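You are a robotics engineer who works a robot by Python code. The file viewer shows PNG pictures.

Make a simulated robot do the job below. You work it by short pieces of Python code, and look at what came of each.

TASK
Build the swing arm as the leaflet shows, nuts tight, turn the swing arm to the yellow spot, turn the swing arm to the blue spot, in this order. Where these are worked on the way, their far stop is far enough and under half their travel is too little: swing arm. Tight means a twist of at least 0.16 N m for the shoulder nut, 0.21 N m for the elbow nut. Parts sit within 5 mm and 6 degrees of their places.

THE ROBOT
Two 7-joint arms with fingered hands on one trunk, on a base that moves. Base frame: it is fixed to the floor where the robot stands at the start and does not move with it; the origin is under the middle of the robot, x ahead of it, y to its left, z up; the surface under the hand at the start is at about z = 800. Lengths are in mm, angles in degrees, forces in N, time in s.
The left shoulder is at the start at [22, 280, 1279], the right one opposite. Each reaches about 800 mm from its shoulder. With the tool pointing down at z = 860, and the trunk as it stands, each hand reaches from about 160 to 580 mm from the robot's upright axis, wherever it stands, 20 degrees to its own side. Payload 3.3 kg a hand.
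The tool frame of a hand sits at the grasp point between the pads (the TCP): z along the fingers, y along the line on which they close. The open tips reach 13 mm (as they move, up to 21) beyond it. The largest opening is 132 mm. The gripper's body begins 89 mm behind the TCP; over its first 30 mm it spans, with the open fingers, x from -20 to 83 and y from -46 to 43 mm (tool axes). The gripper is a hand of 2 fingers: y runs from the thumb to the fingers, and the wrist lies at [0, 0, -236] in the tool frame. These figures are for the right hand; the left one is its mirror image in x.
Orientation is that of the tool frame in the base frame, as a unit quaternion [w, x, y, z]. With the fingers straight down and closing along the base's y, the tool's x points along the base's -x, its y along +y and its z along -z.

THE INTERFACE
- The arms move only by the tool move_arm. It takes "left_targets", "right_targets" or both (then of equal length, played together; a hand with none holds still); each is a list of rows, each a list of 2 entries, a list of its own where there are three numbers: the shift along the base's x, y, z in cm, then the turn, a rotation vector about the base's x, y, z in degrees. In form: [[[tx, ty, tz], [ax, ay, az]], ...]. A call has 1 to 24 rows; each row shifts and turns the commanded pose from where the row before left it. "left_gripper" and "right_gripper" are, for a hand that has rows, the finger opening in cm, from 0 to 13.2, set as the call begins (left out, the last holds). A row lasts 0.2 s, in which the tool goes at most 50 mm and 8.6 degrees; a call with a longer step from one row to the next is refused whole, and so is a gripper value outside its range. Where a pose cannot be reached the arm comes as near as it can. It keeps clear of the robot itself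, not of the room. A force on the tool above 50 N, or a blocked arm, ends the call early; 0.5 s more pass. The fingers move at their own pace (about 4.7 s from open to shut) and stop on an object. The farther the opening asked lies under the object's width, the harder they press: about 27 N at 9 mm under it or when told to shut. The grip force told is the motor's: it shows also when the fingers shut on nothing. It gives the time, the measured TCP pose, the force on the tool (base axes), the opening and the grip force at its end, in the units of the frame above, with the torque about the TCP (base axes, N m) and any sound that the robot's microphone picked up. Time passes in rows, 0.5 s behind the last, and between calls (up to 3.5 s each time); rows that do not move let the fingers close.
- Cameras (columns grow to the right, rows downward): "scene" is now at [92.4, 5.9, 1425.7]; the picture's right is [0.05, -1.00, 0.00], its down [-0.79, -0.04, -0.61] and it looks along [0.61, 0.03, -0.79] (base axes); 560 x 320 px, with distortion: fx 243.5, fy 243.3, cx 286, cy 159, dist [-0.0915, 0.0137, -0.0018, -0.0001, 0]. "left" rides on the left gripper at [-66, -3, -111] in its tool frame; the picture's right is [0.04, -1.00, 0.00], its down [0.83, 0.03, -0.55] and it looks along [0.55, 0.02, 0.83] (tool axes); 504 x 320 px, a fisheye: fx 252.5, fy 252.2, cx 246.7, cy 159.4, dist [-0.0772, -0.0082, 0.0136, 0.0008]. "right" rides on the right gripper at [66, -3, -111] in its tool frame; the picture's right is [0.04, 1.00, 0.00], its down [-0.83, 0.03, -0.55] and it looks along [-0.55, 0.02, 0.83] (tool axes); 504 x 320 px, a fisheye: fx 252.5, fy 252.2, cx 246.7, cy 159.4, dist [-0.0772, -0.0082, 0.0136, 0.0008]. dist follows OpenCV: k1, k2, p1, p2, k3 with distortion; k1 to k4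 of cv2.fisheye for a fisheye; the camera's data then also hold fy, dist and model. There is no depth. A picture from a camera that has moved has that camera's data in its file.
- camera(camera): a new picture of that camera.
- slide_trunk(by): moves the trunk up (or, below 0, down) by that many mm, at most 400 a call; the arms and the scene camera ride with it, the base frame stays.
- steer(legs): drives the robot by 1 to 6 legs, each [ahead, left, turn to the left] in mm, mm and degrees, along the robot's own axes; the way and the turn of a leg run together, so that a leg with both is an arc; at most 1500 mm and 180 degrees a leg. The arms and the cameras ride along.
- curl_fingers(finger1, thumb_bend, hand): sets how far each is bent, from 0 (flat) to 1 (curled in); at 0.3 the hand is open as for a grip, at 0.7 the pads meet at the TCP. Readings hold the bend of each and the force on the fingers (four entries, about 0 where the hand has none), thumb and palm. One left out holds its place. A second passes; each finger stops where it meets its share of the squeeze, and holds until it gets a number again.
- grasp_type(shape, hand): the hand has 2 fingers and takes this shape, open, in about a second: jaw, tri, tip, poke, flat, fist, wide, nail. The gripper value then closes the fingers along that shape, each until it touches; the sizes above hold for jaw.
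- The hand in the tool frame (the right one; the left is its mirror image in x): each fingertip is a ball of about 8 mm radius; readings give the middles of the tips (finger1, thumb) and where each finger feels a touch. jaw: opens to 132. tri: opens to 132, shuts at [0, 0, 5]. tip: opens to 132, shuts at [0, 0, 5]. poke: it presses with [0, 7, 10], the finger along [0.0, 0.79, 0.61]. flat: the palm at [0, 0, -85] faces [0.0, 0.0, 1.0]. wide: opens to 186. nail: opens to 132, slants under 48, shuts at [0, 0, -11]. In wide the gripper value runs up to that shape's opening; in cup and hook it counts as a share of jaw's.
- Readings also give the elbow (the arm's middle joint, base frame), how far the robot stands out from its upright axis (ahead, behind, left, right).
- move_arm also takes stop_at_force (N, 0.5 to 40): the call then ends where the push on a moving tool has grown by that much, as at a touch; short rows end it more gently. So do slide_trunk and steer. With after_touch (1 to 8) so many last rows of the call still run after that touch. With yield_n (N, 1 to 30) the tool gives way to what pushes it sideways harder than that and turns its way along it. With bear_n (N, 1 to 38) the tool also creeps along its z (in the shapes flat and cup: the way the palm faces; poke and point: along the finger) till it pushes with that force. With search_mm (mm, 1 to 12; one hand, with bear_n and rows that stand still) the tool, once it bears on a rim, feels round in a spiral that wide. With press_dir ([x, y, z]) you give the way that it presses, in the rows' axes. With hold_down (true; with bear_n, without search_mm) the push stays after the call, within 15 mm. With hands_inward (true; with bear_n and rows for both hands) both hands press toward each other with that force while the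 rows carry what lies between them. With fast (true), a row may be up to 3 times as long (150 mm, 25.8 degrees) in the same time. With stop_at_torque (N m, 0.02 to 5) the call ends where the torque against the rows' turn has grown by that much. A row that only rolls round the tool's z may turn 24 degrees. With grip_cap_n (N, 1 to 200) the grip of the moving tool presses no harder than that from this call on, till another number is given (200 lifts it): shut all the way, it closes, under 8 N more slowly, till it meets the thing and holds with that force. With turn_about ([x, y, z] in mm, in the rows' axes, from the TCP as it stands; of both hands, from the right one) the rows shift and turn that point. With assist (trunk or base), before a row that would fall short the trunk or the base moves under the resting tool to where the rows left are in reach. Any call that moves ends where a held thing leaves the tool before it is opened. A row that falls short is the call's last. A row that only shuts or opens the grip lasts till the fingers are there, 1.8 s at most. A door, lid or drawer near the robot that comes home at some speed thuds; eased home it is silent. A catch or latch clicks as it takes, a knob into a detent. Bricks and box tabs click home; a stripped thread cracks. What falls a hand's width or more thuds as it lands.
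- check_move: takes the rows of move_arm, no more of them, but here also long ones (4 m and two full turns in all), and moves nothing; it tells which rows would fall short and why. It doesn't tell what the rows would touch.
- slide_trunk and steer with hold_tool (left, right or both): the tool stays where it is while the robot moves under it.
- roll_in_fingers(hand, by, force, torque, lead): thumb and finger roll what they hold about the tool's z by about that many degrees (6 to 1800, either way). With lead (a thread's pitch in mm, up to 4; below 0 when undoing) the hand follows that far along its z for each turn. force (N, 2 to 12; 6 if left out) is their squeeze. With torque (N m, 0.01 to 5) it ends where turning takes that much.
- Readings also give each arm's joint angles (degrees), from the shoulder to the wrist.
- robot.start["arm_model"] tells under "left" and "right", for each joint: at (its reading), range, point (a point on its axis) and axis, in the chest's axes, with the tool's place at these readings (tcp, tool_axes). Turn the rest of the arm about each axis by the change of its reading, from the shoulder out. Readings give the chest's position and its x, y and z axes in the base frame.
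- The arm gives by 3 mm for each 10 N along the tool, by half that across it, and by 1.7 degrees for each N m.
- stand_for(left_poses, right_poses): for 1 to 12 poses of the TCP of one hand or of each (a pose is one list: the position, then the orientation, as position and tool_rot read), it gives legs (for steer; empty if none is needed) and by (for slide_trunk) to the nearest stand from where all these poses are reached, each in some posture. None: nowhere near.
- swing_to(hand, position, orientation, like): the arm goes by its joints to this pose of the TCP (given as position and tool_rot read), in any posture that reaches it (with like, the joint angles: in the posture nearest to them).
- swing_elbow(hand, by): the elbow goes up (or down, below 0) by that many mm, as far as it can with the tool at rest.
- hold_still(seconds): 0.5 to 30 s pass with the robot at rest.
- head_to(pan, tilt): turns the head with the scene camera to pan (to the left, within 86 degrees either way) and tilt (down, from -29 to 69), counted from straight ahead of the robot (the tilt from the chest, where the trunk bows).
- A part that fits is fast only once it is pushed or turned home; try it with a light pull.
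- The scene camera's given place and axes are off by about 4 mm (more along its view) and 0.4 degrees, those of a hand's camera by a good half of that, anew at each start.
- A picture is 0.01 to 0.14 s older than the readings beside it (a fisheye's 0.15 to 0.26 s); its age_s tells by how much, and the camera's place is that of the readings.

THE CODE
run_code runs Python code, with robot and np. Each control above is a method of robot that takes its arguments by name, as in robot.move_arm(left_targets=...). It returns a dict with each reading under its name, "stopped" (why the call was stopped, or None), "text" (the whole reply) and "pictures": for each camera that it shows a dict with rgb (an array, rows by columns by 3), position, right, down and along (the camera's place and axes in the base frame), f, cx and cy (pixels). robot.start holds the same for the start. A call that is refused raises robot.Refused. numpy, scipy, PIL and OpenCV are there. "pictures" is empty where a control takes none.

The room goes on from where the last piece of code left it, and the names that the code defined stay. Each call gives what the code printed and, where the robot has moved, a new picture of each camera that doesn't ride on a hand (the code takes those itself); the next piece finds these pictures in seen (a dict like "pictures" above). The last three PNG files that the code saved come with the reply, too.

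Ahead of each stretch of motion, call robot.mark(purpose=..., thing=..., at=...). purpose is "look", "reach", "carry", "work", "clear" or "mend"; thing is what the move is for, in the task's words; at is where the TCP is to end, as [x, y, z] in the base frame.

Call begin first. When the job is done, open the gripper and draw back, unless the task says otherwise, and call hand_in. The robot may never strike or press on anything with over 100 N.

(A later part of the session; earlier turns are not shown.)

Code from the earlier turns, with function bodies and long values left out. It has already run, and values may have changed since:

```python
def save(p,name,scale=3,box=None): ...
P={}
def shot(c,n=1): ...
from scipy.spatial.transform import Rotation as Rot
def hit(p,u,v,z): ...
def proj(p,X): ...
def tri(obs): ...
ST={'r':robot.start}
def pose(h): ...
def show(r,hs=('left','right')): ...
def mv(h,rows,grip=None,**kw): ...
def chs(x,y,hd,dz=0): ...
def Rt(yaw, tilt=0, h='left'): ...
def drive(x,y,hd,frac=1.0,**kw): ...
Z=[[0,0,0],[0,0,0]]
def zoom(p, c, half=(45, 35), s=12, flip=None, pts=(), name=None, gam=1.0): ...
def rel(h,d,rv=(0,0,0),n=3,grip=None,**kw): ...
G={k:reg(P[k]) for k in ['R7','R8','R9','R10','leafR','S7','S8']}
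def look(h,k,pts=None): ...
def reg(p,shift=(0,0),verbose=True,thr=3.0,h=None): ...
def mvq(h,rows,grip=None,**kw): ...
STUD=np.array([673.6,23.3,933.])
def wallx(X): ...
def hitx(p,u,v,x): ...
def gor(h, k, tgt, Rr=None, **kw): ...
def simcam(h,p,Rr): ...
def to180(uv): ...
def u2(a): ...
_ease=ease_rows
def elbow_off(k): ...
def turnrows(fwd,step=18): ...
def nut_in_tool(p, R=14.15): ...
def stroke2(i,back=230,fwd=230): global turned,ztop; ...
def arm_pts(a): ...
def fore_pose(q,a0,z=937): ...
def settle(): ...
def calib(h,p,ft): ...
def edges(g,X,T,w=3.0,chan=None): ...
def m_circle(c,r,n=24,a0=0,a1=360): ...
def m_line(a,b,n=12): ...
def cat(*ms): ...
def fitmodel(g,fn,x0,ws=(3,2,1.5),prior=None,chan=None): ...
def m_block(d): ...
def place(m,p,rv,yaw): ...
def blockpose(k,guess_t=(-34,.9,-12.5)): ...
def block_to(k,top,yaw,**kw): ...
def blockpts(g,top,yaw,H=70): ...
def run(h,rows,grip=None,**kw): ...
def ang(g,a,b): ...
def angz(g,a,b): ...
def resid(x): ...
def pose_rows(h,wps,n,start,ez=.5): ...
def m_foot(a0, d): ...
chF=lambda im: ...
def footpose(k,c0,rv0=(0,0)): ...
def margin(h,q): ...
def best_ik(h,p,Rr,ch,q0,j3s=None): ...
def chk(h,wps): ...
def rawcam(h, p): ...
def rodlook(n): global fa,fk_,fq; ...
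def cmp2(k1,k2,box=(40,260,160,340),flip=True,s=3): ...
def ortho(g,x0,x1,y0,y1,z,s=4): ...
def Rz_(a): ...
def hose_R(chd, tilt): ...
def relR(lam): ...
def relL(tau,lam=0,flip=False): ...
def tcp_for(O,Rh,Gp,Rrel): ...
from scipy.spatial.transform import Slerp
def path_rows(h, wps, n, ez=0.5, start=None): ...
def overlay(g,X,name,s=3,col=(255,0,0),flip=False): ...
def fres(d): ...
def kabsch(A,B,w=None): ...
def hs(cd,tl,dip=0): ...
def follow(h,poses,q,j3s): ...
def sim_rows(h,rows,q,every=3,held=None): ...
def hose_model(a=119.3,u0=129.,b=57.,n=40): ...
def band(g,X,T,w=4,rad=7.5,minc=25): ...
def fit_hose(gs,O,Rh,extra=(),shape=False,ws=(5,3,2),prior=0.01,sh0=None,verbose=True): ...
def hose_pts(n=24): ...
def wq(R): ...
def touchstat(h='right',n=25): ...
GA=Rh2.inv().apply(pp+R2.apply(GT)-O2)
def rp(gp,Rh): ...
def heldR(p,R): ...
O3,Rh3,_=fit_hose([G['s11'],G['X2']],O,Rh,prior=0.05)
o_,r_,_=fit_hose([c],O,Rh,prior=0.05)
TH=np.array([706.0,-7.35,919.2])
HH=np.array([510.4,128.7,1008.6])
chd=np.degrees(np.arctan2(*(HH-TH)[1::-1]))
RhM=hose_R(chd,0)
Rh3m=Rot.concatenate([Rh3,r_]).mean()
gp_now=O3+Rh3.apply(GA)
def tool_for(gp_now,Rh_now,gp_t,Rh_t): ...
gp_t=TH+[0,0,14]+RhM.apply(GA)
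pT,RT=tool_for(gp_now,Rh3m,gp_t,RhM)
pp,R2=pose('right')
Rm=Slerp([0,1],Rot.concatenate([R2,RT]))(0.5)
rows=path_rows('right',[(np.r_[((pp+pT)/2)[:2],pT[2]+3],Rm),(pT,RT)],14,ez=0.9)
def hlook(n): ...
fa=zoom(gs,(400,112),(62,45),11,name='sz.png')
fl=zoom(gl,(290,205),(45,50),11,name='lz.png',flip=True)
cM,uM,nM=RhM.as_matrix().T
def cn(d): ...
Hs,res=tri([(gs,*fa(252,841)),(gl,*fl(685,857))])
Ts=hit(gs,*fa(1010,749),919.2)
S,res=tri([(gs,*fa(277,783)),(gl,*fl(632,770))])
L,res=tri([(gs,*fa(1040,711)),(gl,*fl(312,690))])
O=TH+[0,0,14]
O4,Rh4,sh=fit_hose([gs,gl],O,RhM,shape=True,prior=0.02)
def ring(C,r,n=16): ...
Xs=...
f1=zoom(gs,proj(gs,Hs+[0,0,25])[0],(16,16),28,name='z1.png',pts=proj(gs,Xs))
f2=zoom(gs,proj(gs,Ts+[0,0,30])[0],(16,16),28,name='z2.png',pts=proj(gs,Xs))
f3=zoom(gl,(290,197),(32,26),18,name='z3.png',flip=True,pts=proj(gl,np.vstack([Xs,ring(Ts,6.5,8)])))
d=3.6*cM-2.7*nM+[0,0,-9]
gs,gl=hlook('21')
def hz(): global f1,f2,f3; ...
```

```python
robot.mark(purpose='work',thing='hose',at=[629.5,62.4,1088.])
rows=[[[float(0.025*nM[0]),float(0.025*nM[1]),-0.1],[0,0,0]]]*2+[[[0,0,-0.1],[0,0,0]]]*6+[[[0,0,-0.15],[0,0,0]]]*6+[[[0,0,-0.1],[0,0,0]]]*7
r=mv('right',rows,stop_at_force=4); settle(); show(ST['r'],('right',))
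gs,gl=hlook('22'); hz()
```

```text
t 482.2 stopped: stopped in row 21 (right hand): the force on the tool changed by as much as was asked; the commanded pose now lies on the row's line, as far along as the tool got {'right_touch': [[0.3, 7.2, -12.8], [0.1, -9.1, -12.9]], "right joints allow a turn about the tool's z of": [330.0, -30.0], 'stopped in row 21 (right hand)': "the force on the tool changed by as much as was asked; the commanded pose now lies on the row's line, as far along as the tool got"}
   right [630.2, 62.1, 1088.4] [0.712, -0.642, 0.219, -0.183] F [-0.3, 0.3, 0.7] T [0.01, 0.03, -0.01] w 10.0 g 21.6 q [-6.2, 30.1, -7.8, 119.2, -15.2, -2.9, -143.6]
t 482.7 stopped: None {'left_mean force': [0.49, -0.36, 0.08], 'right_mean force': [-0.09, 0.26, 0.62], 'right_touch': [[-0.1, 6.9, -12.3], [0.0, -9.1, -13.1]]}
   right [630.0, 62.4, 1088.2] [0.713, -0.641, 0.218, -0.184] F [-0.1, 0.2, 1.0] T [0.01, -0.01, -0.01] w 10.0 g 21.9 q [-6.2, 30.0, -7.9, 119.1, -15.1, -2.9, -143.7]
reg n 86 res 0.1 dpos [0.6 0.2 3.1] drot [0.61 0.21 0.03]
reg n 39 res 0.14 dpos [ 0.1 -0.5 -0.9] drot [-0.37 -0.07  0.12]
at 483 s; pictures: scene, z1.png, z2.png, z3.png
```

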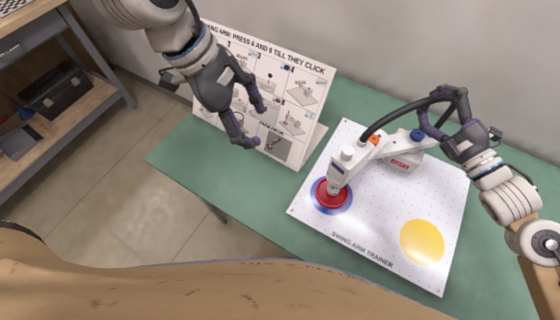

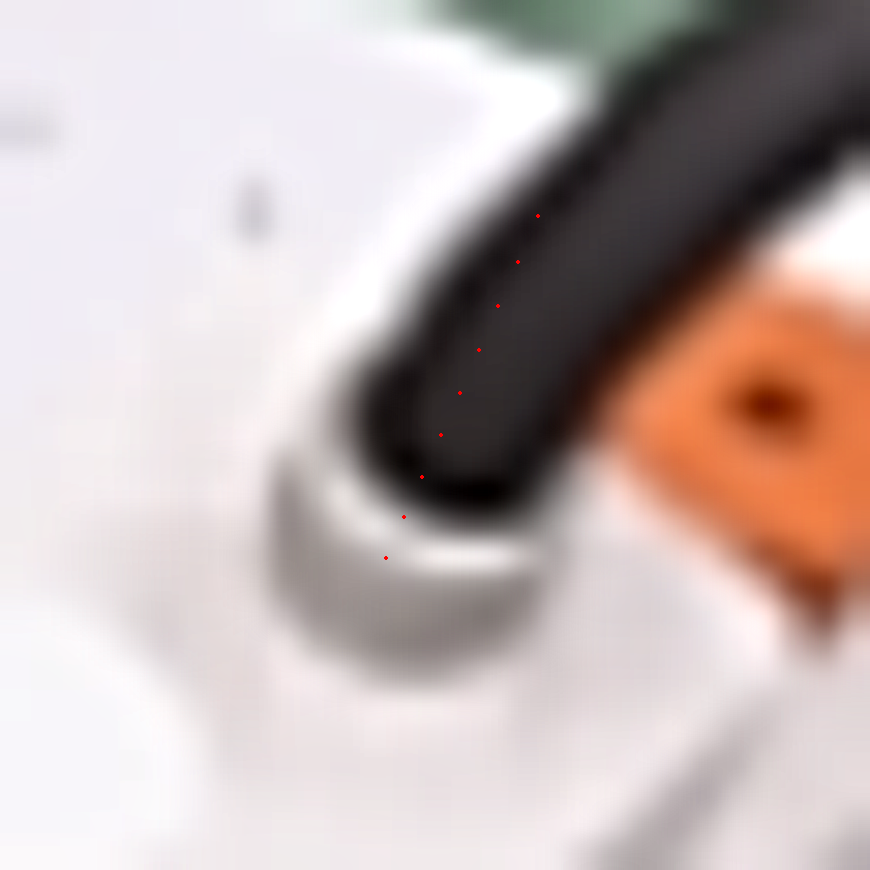

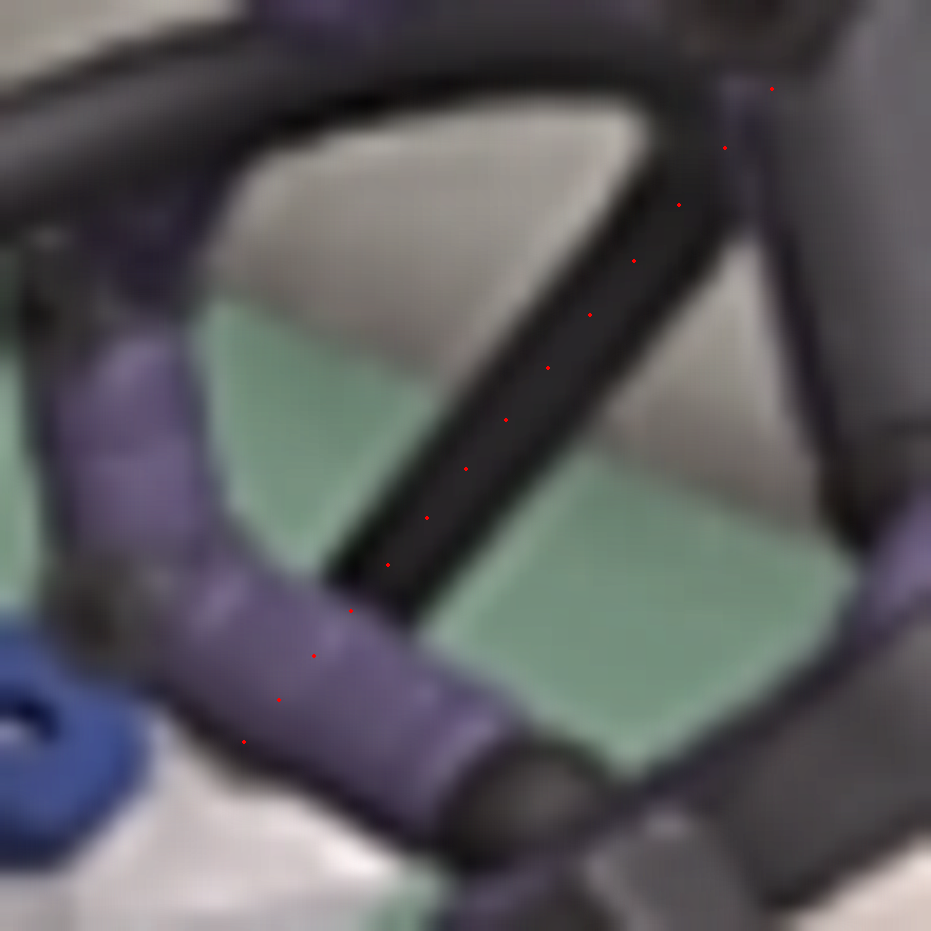

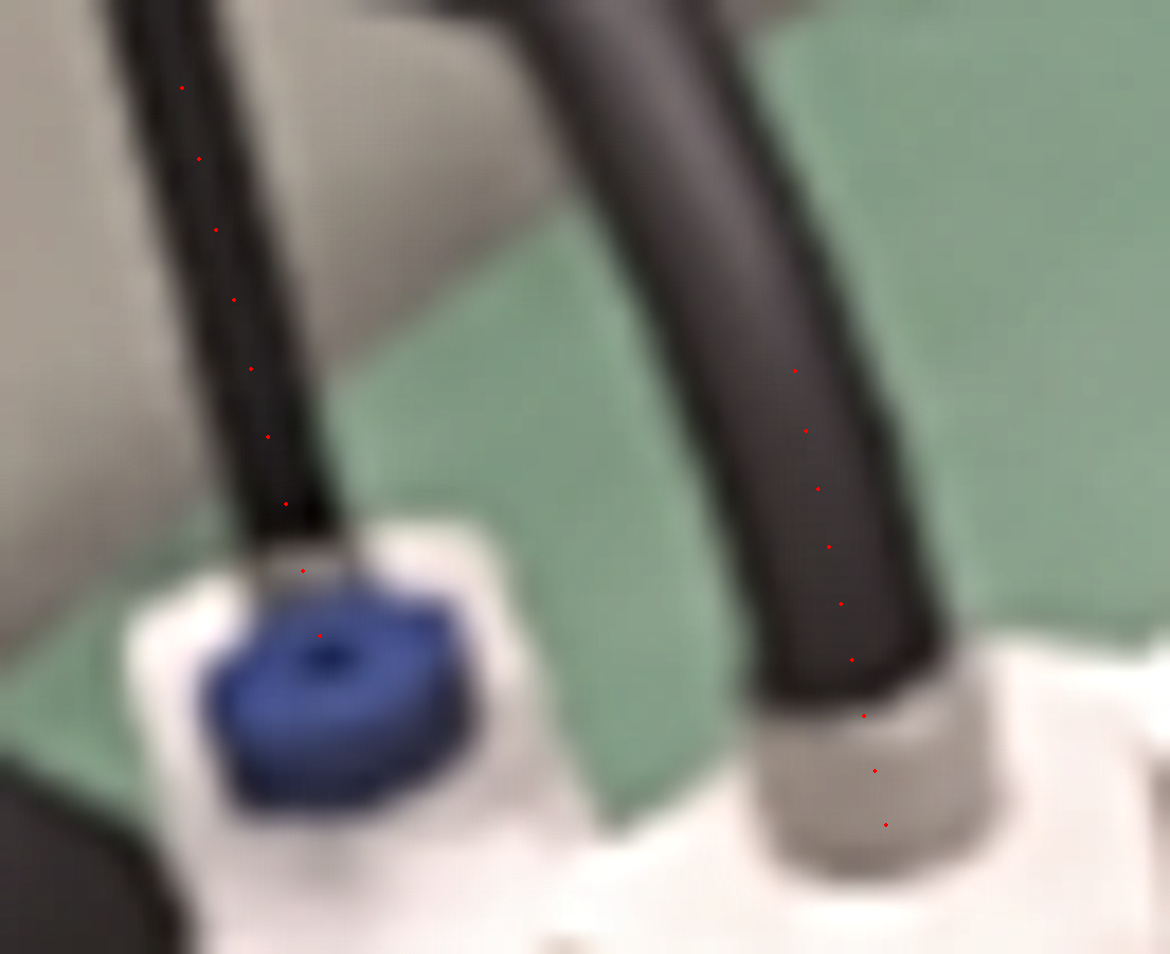

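```python
KN=np.array([462.8,140.3,1023.]); S3=np.array([STUD[0],STUD[1],0.])
def swung(p,R,a): return S3+Rz_(a).apply(p-S3),Rz_(a)*R
pp,R2=pose('right'); back=pp-70*nM
ch=chs(123.7,50.9,24.1,11)
for psi in (20,32,45):
  for lean in (0,20,35,50):
    R=Rt(psi,lean,'right'); p=KN-R.apply([0,0,4.5]); pre=p-R.apply([0,0,40])
    mid=((back+pre)/2+[0,-15,10],Slerp([0,1],Rot.concatenate([R2,R]))(0.5))
    txt=chk('right',[(back,R2),mid,(pre,R),(p,R)]+[swung(p,R,a) for a in (16,32,48,68,48,32,16,-3)]).split('\n')[0]
    q1,e1=best_ik('right',p,R,ch,np.array([80,10,-80,110,-60,0,40.]),[-110,-80,-50]); q2,e2=best_ik('right',*swung(p,R,66),ch,np.array([80,30,-80,90,-60,20,0.]),[-110,-80,-50])
    print(psi,lean,q1.astype(int),int(e1),q2.astype(int),int(e2),txt[:130])
```

```text
20 0 [ 113   -1 -110   97  -67   20  102] 0 [ 117   53 -110  143  -79   10   26] 0 right hand would fall short: row 2, 3, 4, 5, 6, 7, 8, 9, 10, 11, 12 (row 2: joint 4 at its end (1 is at the shoulder); short by 54
20 20 [ 117   -6 -110  115  -70   -2  124] 0 [ 123   80 -118  144  -68    7    3] 5 right hand would fall short: row 2, 3, 4, 5, 6, 7, 8, 9, 10, 11, 12 (row 2: joint 4 at its end (1 is at the shoulder); short by 49
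20 35 [ 115  -17 -110  123  -83  -16  144] 0 [ 110  100 -110  143  -59    8  -16] 0 right hand would fall short: row 2, 3, 4, 5, 6, 7, 8, 9, 10, 11, 12 (row 2: joint 4 at its end (1 is at the shoulder); short by 42
20 50 [ 117  -23 -116  128  -84  -23  156] 25 [  93  110 -110  136  -38   18  -35] 0 right hand would fall short: row 2, 3, 4, 5, 6, 7, 8, 9, 10, 11, 12 (row 2: joint 4 at its end (1 is at the shoulder); short by 25
32 0 [ 113   -1 -110   97  -67   20   90] 0 [ 117   53 -110  143  -79   10   14] 0 right hand would fall short: row 2, 3, 4, 5, 6, 7, 8, 9, 10, 11, 12 (row 2: joint 4 at its end (1 is at the shoulder); short by 54
32 20 [ 117   -2 -110  119  -67   -5  111] 0 [ 116   80 -110  142  -70   10  -10] 0 right hand would fall short: row 2, 3, 4, 5, 6, 7, 8, 9, 10, 11, 12 (row 2: joint 4 at its end (1 is at the shoulder); short by 50
32 35 [ 114  -11 -110  129  -80  -24  133] 0 [ 110   95 -110  136  -60   16  -29] 0 right hand would fall short: row 2, 3, 4, 5, 6, 7, 8, 9, 10, 11, 12 (row 2: joint 4 at its end (1 is at the shoulder); short by 44
32 50 [ 117  -23 -120  134  -84  -35  154] 15 [  96  102 -110  128  -45   27  -43] 0 right hand would fall short: row 2, 3, 4, 5, 6, 7, 8, 9, 10, 11, 12 (row 2: joint 4 at its end (1 is at the shoulder); short by 33
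45 0 [ 113   -1 -110   97  -67   20   77] 0 [ 117   53 -110  143  -79   10    1] 0 right hand would fall short: row 2, 3, 4, 5, 6, 7, 8, 9, 10, 11, 12 (row 2: joint 4 at its end (1 is at the shoulder); short by 55
45 20 [ 116    3 -110  121  -64   -8   96] 0 [ 115   77 -110  137  -70   15  -24] 0 right hand would fall short: row 2, 3, 4, 5, 6, 7, 8, 9, 10, 11, 12 (row 2: joint 4 at its end (1 is at the shoulder); short by 50
45 35 [ 111   -1 -110  134  -75  -31  114] 0 [ 109   89 -110  129  -63   24  -41] 0 right hand would fall short: row 2, 3, 4, 5, 6, 7, 8, 9, 10, 11, 12 (row 2: joint 4 at its end (1 is at the shoulder); short by 45
45 50 [ 116  -23 -126  140  -84  -49  152] 4 [  98   93 -110  119  -52   36  -54] 0 right hand would fall short: row 2, 3, 4, 5, 6, 7, 8, 9, 10, 11, 12 (row 2: joint 4 at its end (1 is at the shoulder); short by 34
at 483 s; pictures: scene
```

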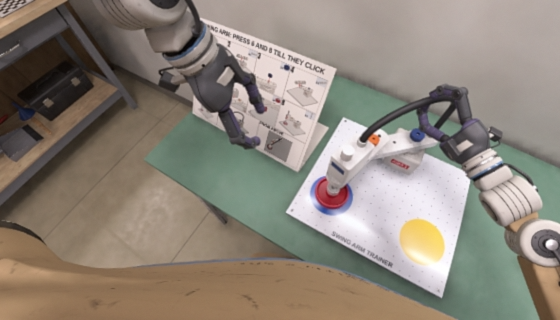

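```python
pp,R2=pose('right'); tgt=pp-75*nM-8*cM
robot.mark(purpose='clear',thing='hose',at=[float(v) for v in tgt])
r=mv('right',[Z],40,grip_cap_n=200)
print(r['right_fingertips'])
r=run('right',_ease(tgt-pp,np.zeros(3),6))
settle()
gs,gl=hlook('23'); hz()
```

```text
t 484.1 stopped: None {'left_mean force': [0.15, -0.1, 0.13], 'right_mean force': [0.04, 0.06, 0.48], "right joints allow a turn about the tool's z of": [330.0, -30.0]}
   right [630.1, 62.4, 1087.9] [0.713, -0.64, 0.219, -0.183] F [0.0, -0.2, 0.6] T [-0.01, 0.01, 0.0] w 40.7 g 0.1 q [-6.2, 30.0, -7.9, 119.1, -15.1, -2.9, -143.7]
[[0.2, 28.2, -10.1], [-0.6, -29.1, -10.8]]
t 485.6 stopped: None {"right joints allow a turn about the tool's z of": [310.0, -30.0]}
   right [595.0, -3.3, 1087.2] [0.712, -0.642, 0.22, -0.182] F [0.1, -0.4, -0.5] T [-0.02, 0.05, 0.01] w 40.3 g 0.1 q [-23.7, 37.1, 2.7, 127.2, -12.3, 5.0, -139.7]
   leaflet clearance 308 elbow [263.3, -386.1, 1068.5]
reg n 87 res 0.09 dpos [-0.5 -1.1  2.6] drot [0.72 0.11 0.04]
reg n 39 res 0.12 dpos [ 0.2 -0.5 -0.8] drot [-0.38 -0.05  0.14]
at 486 s; pictures: scene, z1.png, z2.png, z3.png
```

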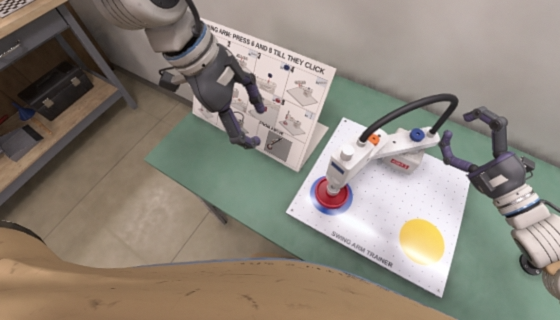

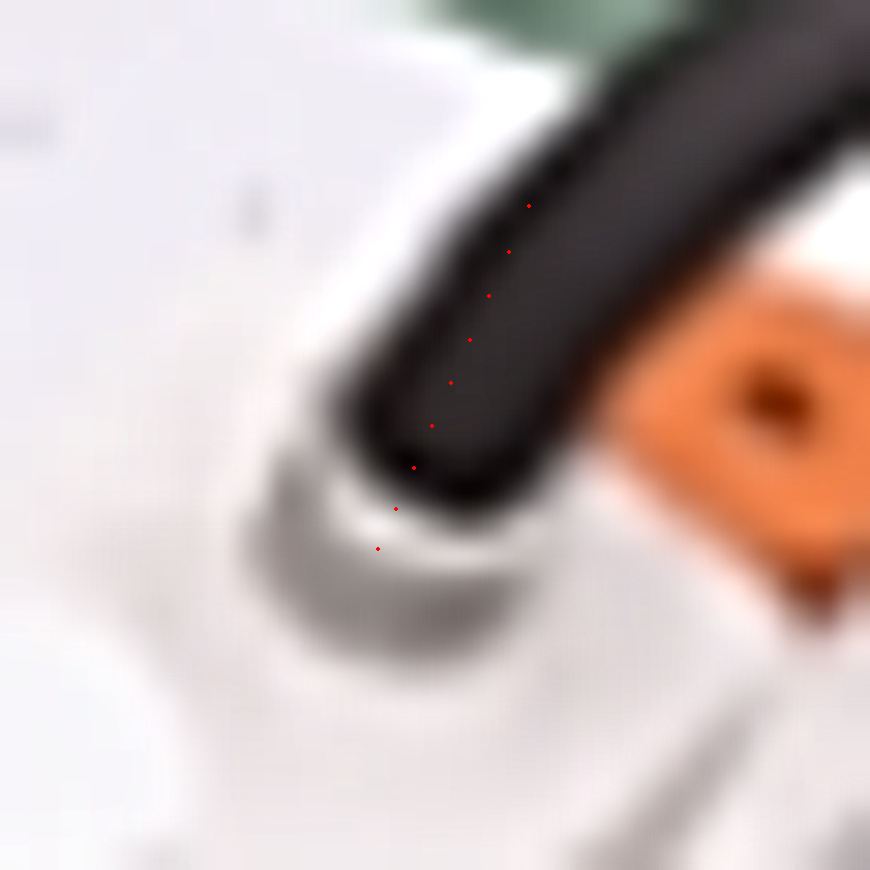

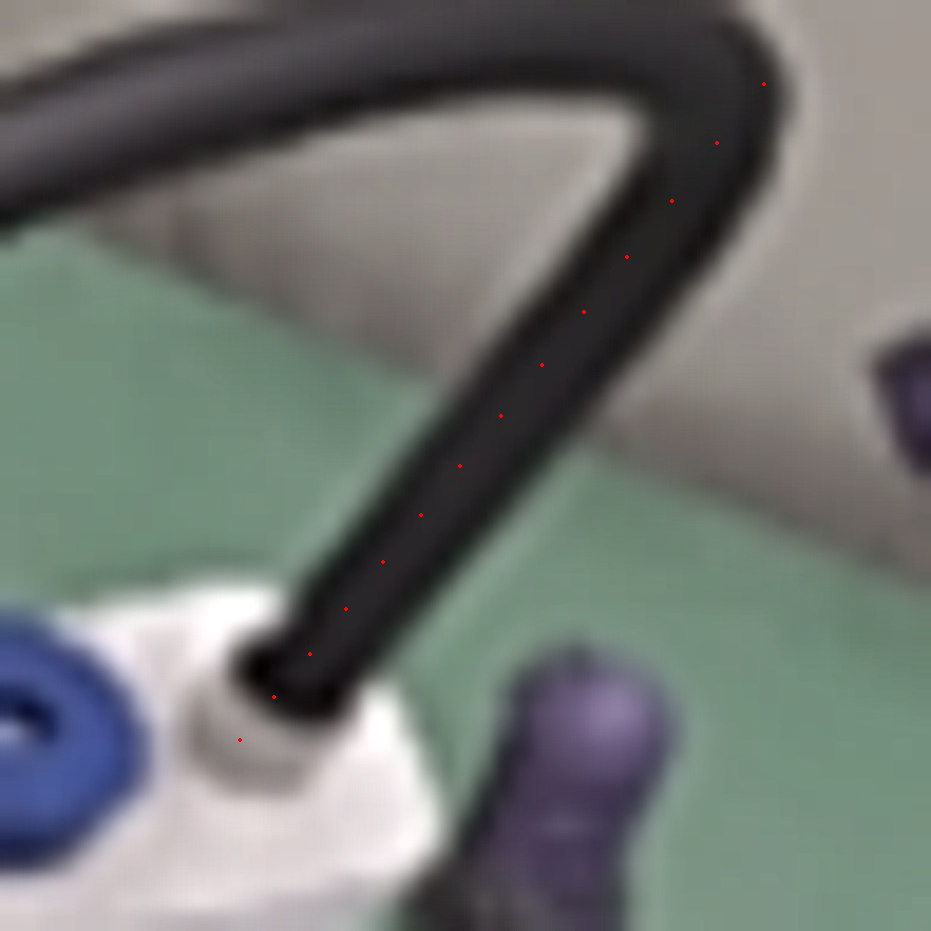

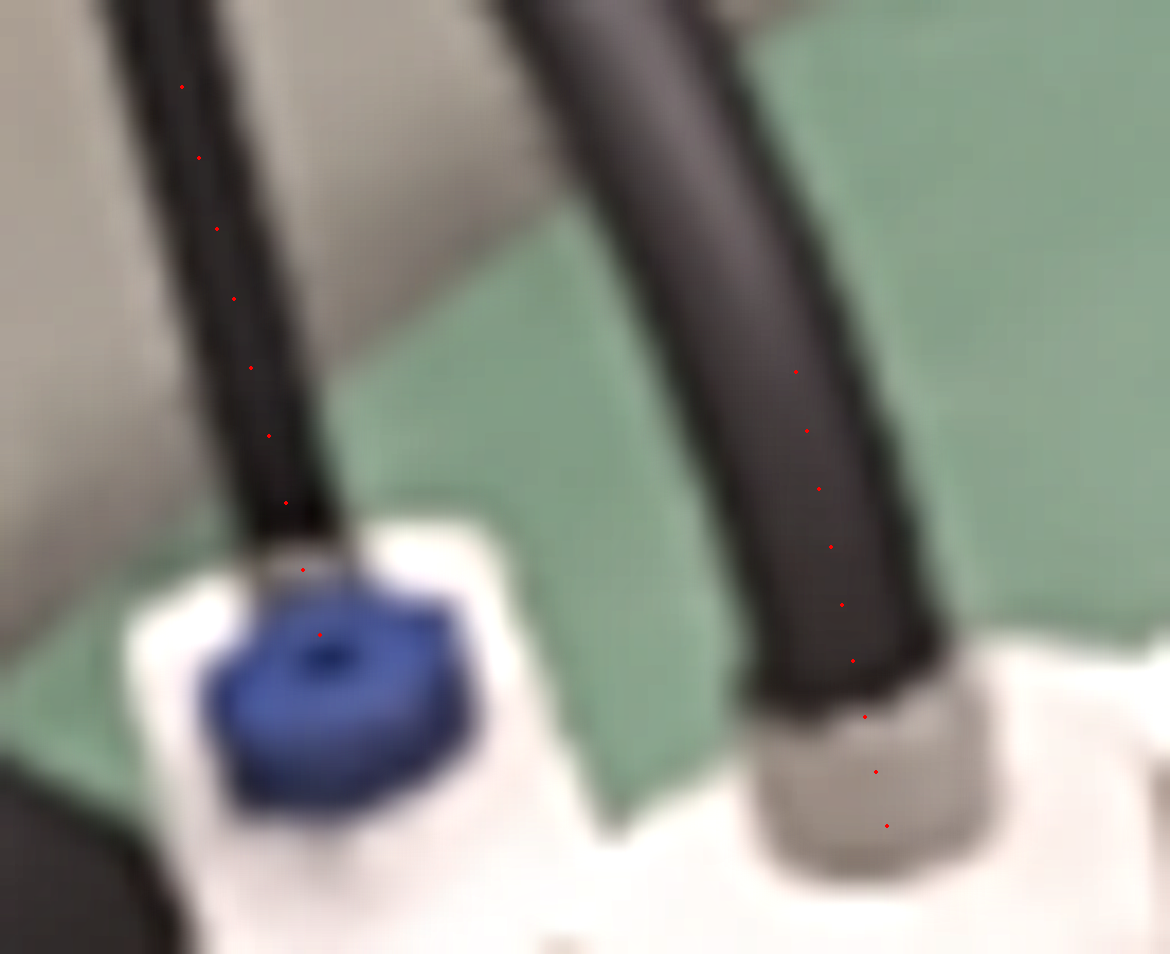

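```python
BG=np.array([462.8,140.3,994.])
qL=np.array(ST['r']['left_joint angles'])
for base in [(122,-40,-3,11),(122,-20,-6,11),(122,-55,0,11),(120,-50,-6,11),(120,0,-12,11)]:
    s=''
    for a in (0,33,70):
        R=Rt(166.4,0); p,R=swung(BG-R.apply([0,0,5]),R,a); q,e=best_ik('left',p,R,chs(*base),np.array([115,10,-110,110,-65,10,60.]),[-115]); s+=f' | {q.astype(int)} e{e:.0f}'
    print(base,s)
```

```text
(122, -40, -3, 11)  | [ 111   25 -115  118  -67    9   80] e0 | [ 114   -2 -115  107  -59   15  131] e0 | [ 100  -23 -103   57  -76   15  141] e18
(122, -20, -6, 11)  | [ 112   25 -115  120  -67    9   86] e0 | [ 114   -3 -115  107  -58   16  134] e0 | [ 100  -23 -104   56  -75   16  144] e19
(122, -55, 0, 11)  | [ 111   24 -115  115  -67   10   75] e0 | [ 114   -2 -115  106  -59   16  127] e0 | [ 100  -23 -102   58  -76   14  139] e19
(120, -50, -6, 11)  | [ 112   31 -115  123  -69    8   82] e0 | [ 114    3 -115  112  -60   13  133] e0 | [ 102  -23 -107   56  -76   20  142] e5
(120, 0, -12, 11)  | [ 112   28 -115  126  -67    7   94] e0 | [ 114    0 -115  110  -59   15  140] e0 | [ 102  -23 -108   54  -74   20  148] e12
at 486 s; pictures: none, as the robot has not moved
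```

```python
base=(122,-75,-7,11)
for a in (0,33,70):
    R=Rt(166.4,0); p,R=swung(BG-R.apply([0,0,5]),R,a); print(best_ik('left',p,R,chs(*base),np.array([115,10,-110,110,-65,10,60.]),[-115]))
robot.mark(purpose='reach',thing='swing arm',at=[462.8,140.3,999.])
r=drive(122,-75,-7,hold_tool='left')
P['s24']=shot('scene',5); G['s24']=reg(P['s24']); save(G['s24'],'s24.png',3)
```

```text
(array([ 112.,   37., -115.,  126.,  -71.,    7.,   80.]), 0.0)
(array([ 114.,    9., -115.,  118.,  -61.,   11.,  134.]), 0.0)
(array([ 108.,  -18., -115.,   69.,  -67.,   26.,  153.]), 0.0)
t 488.4 stopped: None {'cut short': 'leg 1'}
   left [375.4, 285.1, 1109.2] [0.043, 0.843, -0.505, 0.178] F [0.6, 0.4, 0.0] T [-0.01, 0.02, 0.0] w 45.5 g 0.1 q [130.6, 54.5, -108.0, 142.9, -62.1, 14.3, 18.5]
   right [582.1, -137.3, 1087.9] [0.69, -0.619, 0.28, -0.25] F [0.2, 0.0, -0.1] T [0.0, -0.01, -0.01] w 40.3 g 0.2 q [-23.6, 37.0, 2.5, 126.8, -12.3, 5.4, -139.9]
   leg [ -21. -126.  -31.] base [128.5, 4.4, 13.1] chest [133.9, 9.1, 1289.8]
reg n 77 res 0.11 dpos [1.5 1.2 3.7] drot [0.54 0.18 0.01]
at 488 s; pictures: scene, s24.png
```

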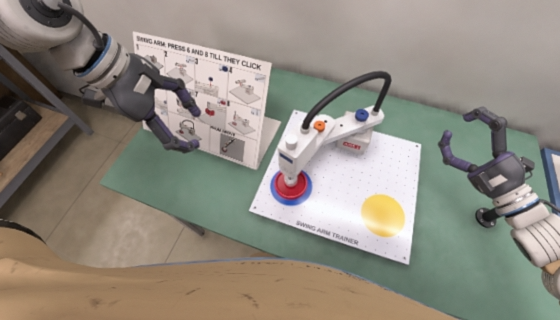

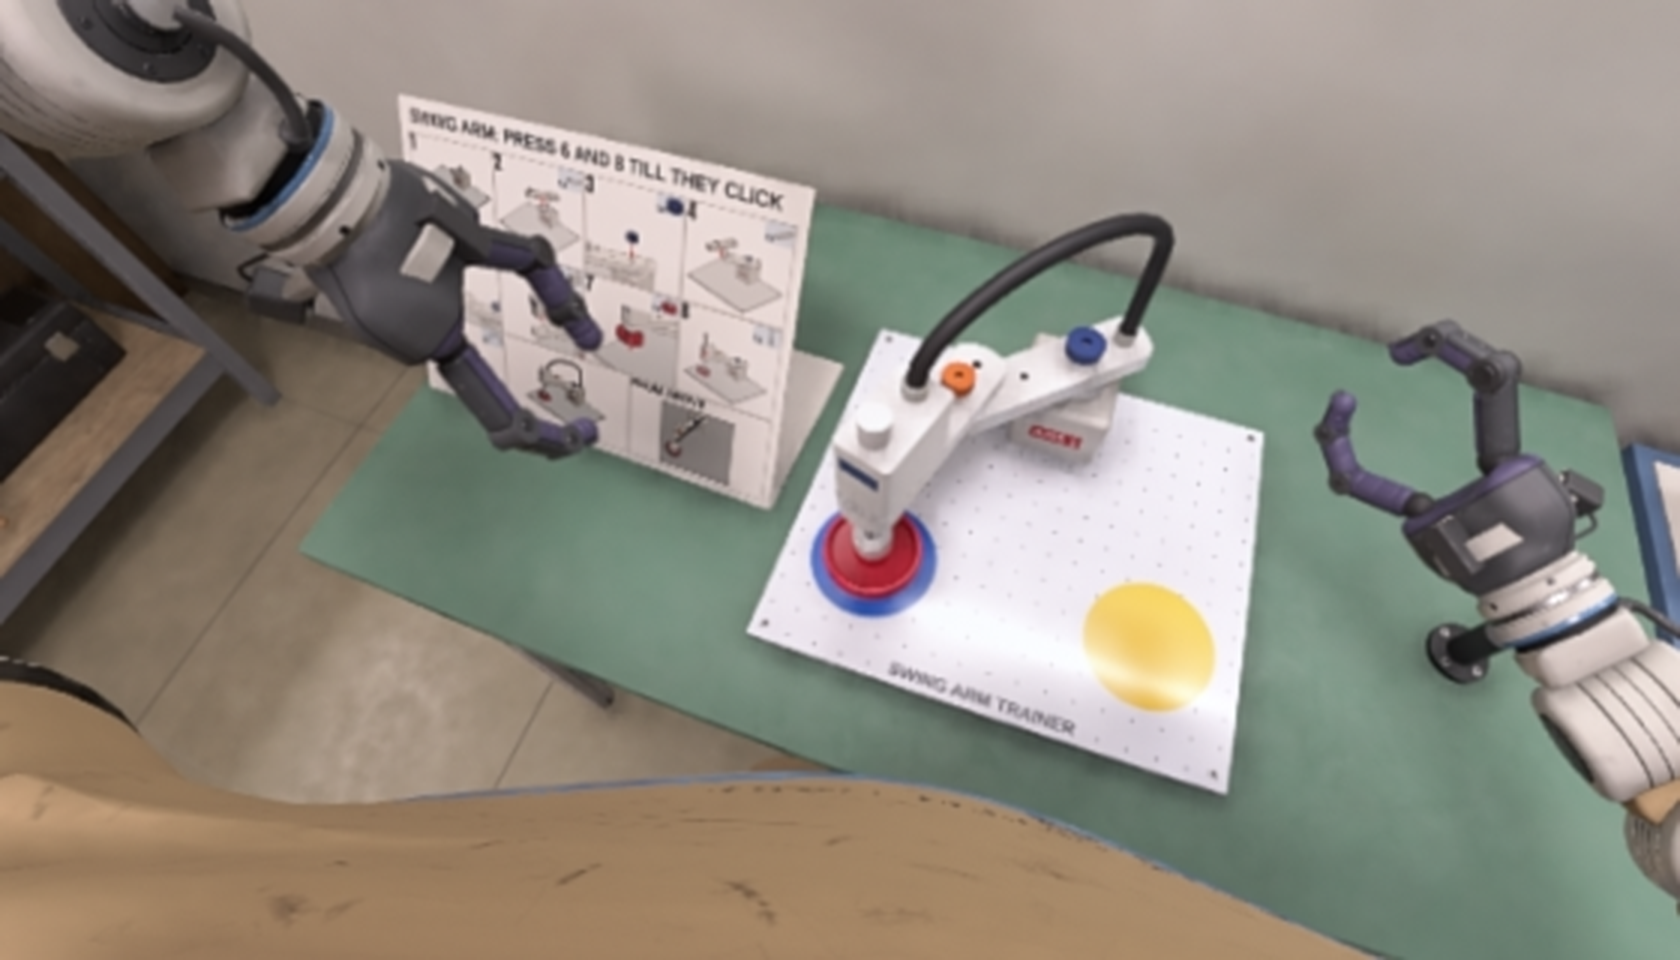

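```python
r=drive(122,-75,-7)
RBk=Rt(166.4,0); pB=BG+[0,0,5.]
rows=path_rows('left',[(pB+[-2,0,55],RBk)],10,ez=0.8)
r=run('left',rows,72); settle()
tp,tR=look('left','X25'); save(G['X25'],'X25.png',3)
P['s25']=shot('scene',5); G['s25']=reg(P['s25']); save(G['s25'],'s25.png',3)
```

```text
t 490.2 stopped: None {}
   left [449.2, 103.2, 1109.7] [0.074, 0.742, -0.645, 0.167] F [0.3, -0.6, 0.4] T [0.03, 0.01, 0.0] w 45.5 g 0.1 q [130.6, 54.4, -108.0, 142.9, -62.1, 14.3, 18.5]
   right [498.2, -363.8, 1086.5] [0.637, -0.559, 0.384, -0.367] F [0.7, -0.7, -0.9] T [-0.02, -0.01, 0.0] w 40.3 g 0.0 q [-23.6, 37.0, 2.5, 126.7, -12.3, 5.4, -139.9]
   leg [-11. -79. -20.] base [122.2, -72.9, -7.0] chest [128.0, -73.8, 1289.1]
left max step mm/deg 9.4 10.2
Traceback (most recent call last):
  File "code177", line 4, in <module>
    r=run('left',rows,72); settle()
  File "code101", line 12, in run
    r=mv(h,rows,grip,**kw); print('   leaflet clearance',clr(h,r[h+'_joint angles']),'elbow',r[h+'_elbow']); return r
  File "code7", line 5, in mv
    r=robot.move_arm(**a,**kw); return show(r,h)
Refused: row 4 steps farther than a row can; nothing moved
at 490 s; pictures: scene
```

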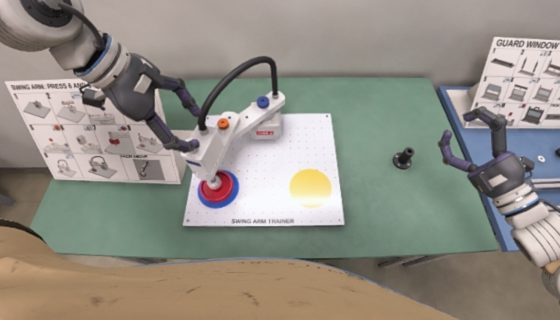

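```python
p0,R0=pose('left')
rows=path_rows('left',[((454,122,1095),Slerp([0,1],Rot.concatenate([R0,RBk]))(0.55)),(pB+[-2,0,50],RBk)],13,ez=0.7)
r=run('left',rows,72); settle()
tp,tR=look('left','X25'); save(G['X25'],'X25.png',3)
P['s25']=shot('scene',5); G['s25']=reg(P['s25']); save(G['s25'],'s25.png',3)
```

```text
left max step mm/deg 10.4 7.1
t 493.9 stopped: None {"left joints allow a turn about the tool's z of": [250.0, -90.0]}
   left [460.5, 139.1, 1048.8] [-0.002, 0.993, -0.117, 0.001] F [0.9, -0.9, -0.5] T [-0.02, 0.03, -0.01] w 71.6 g 0.0 q [122.1, 37.5, -115.2, 129.7, -70.6, 15.6, 82.9]
   leaflet clearance 172 elbow [415.3, 332.5, 1410.8]
reg n 72 res 0.09 dpos [ 3.3 -0.7 -0.5] drot [-0.01 -0.05  0.25]
X25 tool [ 460.9  139.3 1047.3] tilt [0.18 0.06] yaw 166.64
reg n 64 res 0.11 dpos [0.  1.1 2.3] drot [ 0.55 -0.19 -0.02]
at 494 s; pictures: scene, X25.png, s25.png
```

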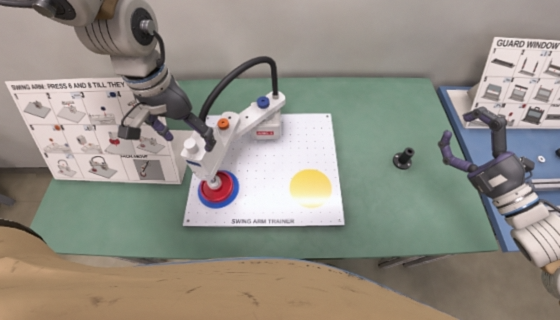

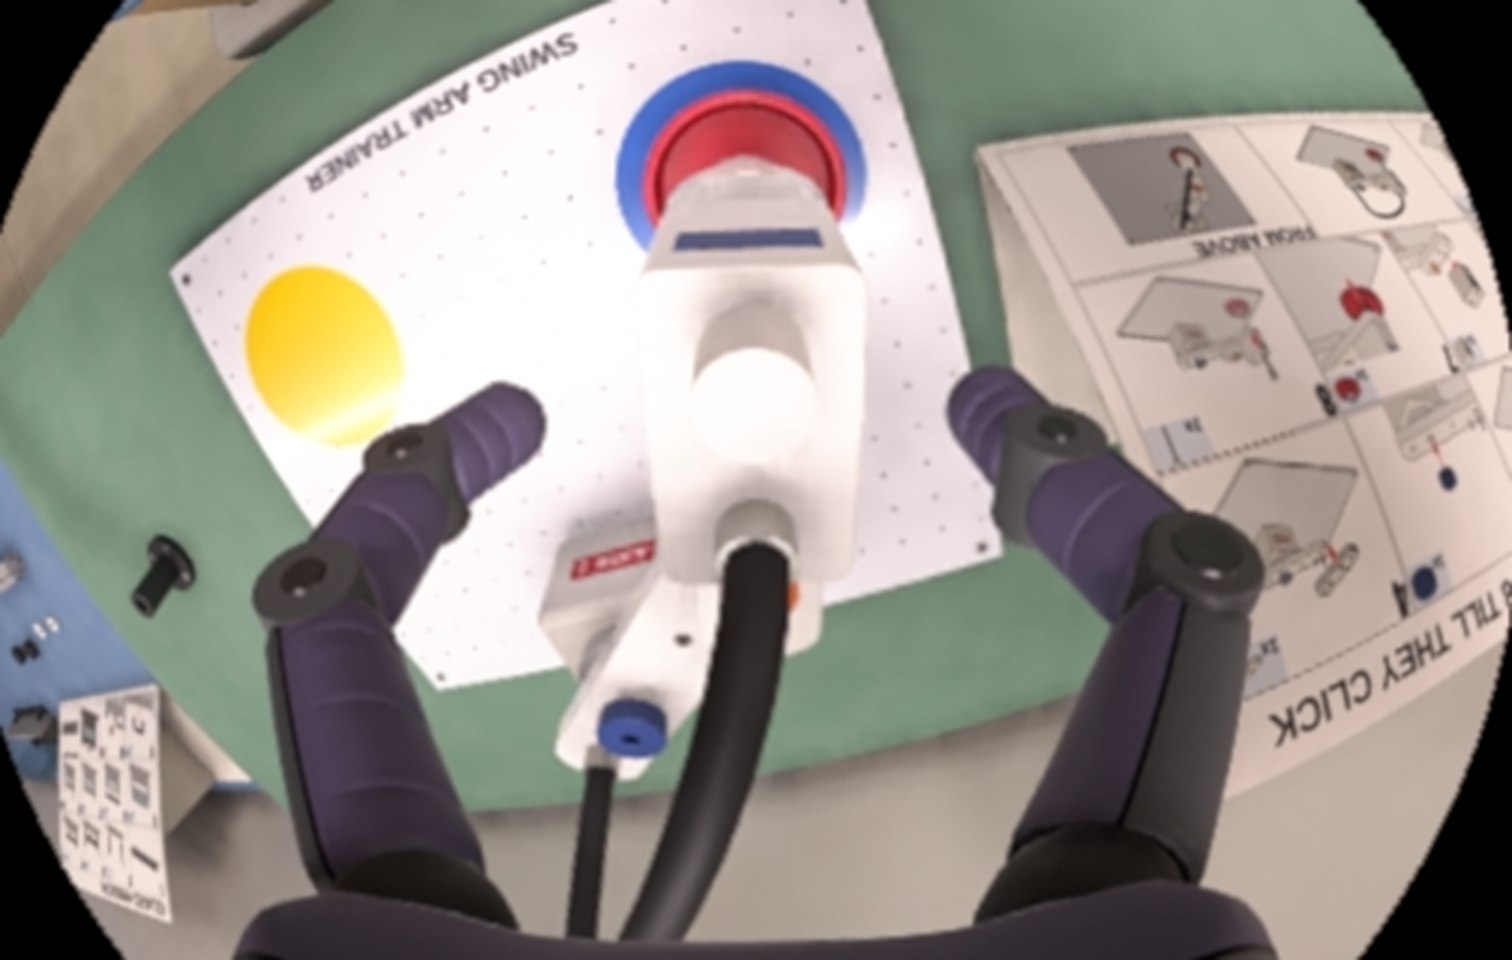

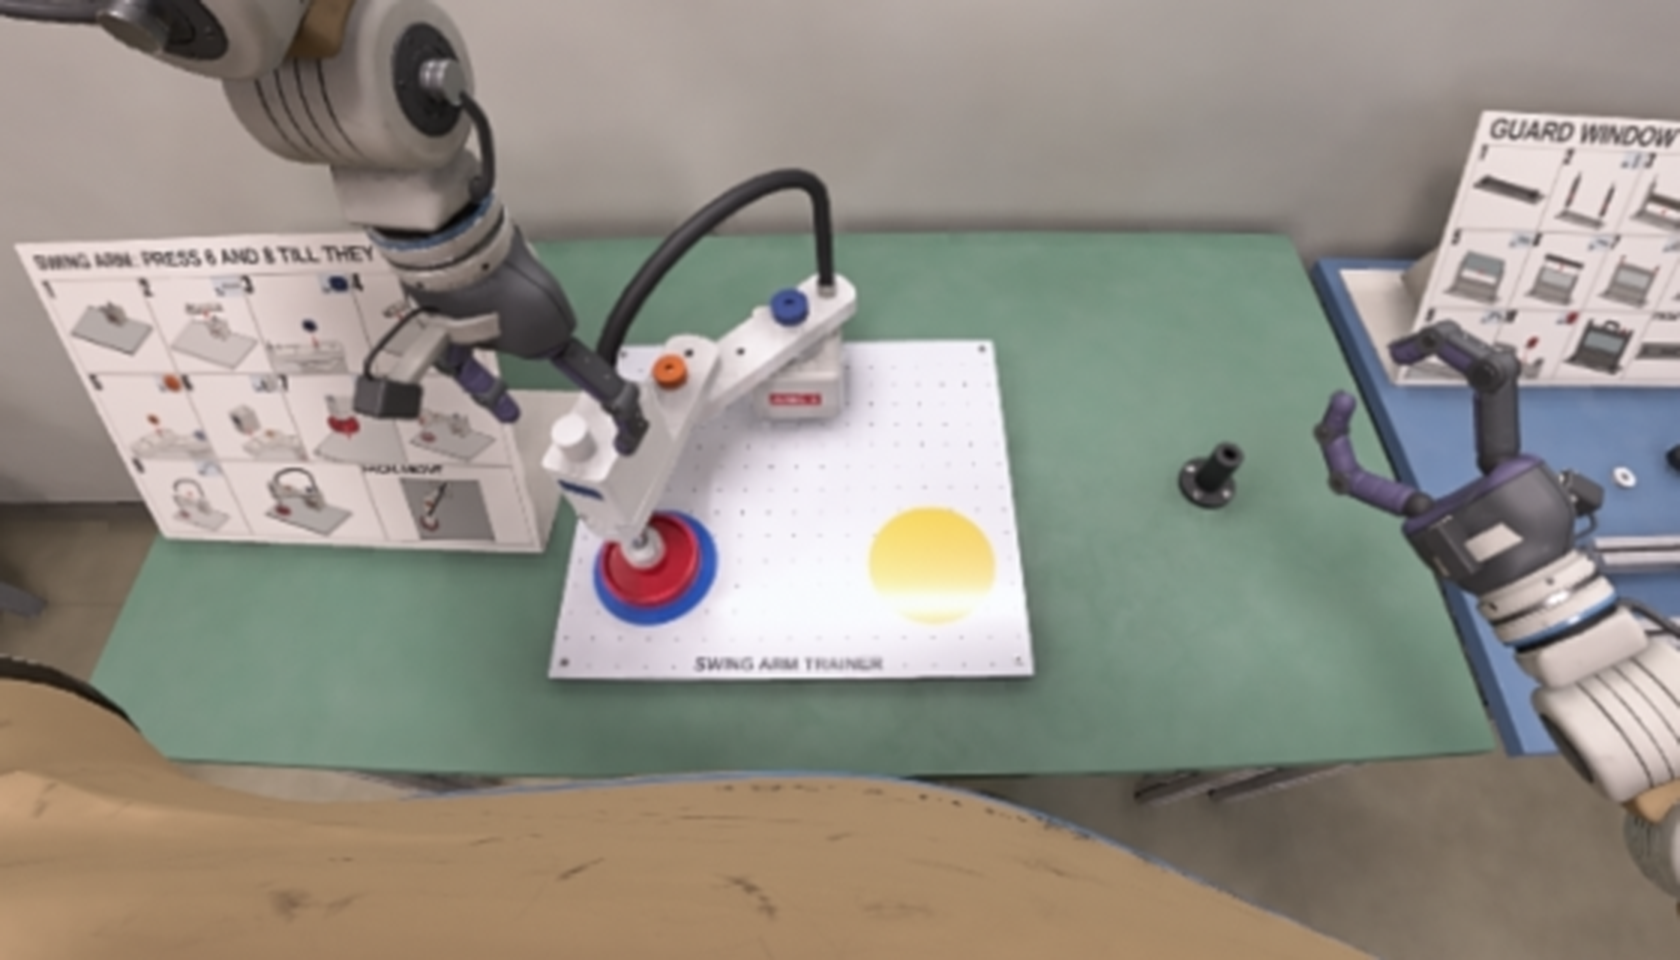

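```python
pB=np.array([464.0,140.0,999.])+RBk.apply([0,0.6,0])
r=gor('left','X25',pB,RBk,grip=62,n=6)
r=mv('left',[Z,Z],40,grip_cap_n=16); print(r['left_fingertips'],r['left_finger forces'])
tp,tR=look('left','X26'); save(G['X26'],'X26.png',2)
ta=[float(STUD[0]-tp[0]),float(STUD[1]-tp[1]),0.]
print(ta)
pp,R2=pose('left'); print(chk('left',[swung(pp,R2,a) for a in range(10,71,10)]))
```

```text
t 496.0 stopped: None {"left joints allow a turn about the tool's z of": [250.0, -90.0]}
   left [462.3, 140.2, 1000.7] [-0.001, 0.993, -0.122, 0.0] F [-0.2, 0.7, 0.3] T [0.0, -0.01, -0.01] w 62.0 g 0.1 q [115.2, 36.1, -119.4, 127.5, -67.1, 7.2, 80.8]
t 497.1 stopped: None {'left_mean force': [-0.05, 0.2, 0.06], 'left_touch': [[0.0, 24.3, 3.6], [0.6, -26.8, 4.4]], 'right_mean force': [-0.02, -0.19, 0.15], "left joints allow a turn about the tool's z of": [250.0, -90.0]}
   left [462.2, 140.3, 1000.7] [-0.001, 0.993, -0.122, 0.0] F [0.0, 0.2, -0.7] T [-0.01, 0.01, 0.0] w 46.2 g 15.3 q [115.2, 36.1, -119.3, 127.6, -67.1, 7.2, 80.9]
[[-0.3, 27.5, 4.3], [0.2, -30.6, 4.6]] [13.2, 0.0, 0.0, 0.0, 13.4, 0.0]
reg n 58 res 0.07 dpos [ 2.8 -2.1 -0.2] drot [-0.01  0.14  0.26]
X26 tool [464.2 139.3 999.9] tilt [0.   0.14] yaw 166.15
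[209.43116464770156, -115.97954301624391, 0.0]
left hand would fall short: row 7 (row 7: the arm would meet the robot's body; short by 6.0 mm and 2.0 degrees; the last pose is in reach with the trunk moved by -300.0 mm; with assist the robot looks for a place from which the rows are in reach)
left fingertips at the last pose, as now bent (base frame): [[517.0, -152.0, 997.0], [467.0, -119.0, 997.0]]
at 497 s; pictures: scene, X26.png
```

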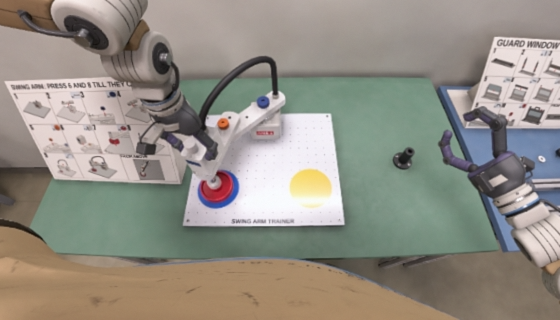

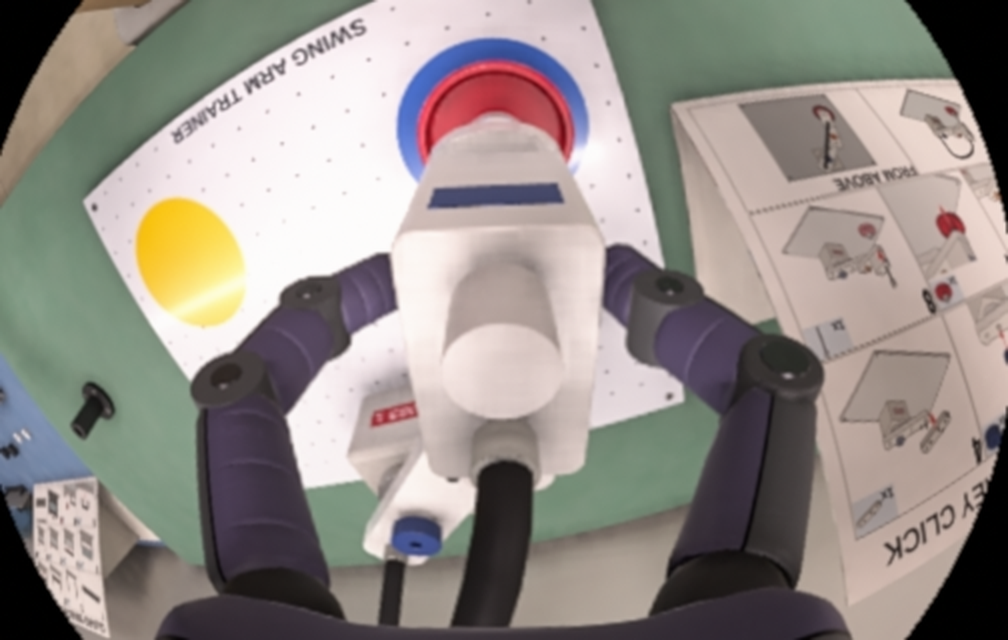

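```python
print(chk('left',[swung(pp,R2,a) for a in (15,30,45,60,64,66,67,68)]).split('\n')[0])
pY,_=swung(pp,R2,64.3)
robot.mark(purpose='work',thing='swing arm',at=[float(v) for v in pY])
steps=[0.7,1.3]+[2.0]*14
r=mv('left',[[[0,0,0],[0,0,s]] for s in steps],turn_about=ta,stop_at_force=10); print(r['left_finger forces'])
tp,tR=look('left','X27'); save(G['X27'],'X27.png',2)
print('radius',np.linalg.norm(tp[:2]-S3[:2]),np.hypot(209.43,115.98))
```

```text
every row is in reach
t 502.6 stopped: None {'left_touch': [[0.2, 24.0, 3.8], [-0.7, -25.9, 3.8]], "left joints allow a turn about the tool's z of": [310.0, -40.0]}
   left [432.9, 18.0, 1001.0] [-0.002, 0.99, 0.142, -0.002] F [2.1, 0.8, -0.1] T [-0.04, -0.05, 0.03] w 46.3 g 16.1 q [110.6, 12.6, -110.0, 120.9, -66.9, 9.4, 130.1]
[14.1, 0.1, 0.1, 0.1, 14.6, 0.1]
reg n 59 res 0.1 dpos [ 2.5  4.9 -1.2] drot [-0.17  0.   -0.67]
X27 tool [ 434.2   21.7 1000.4] tilt [-0.25 -0.07] yaw -164.29
radius 239.38536967800908 239.39984398491157
at 503 s; pictures: scene, X27.png
```

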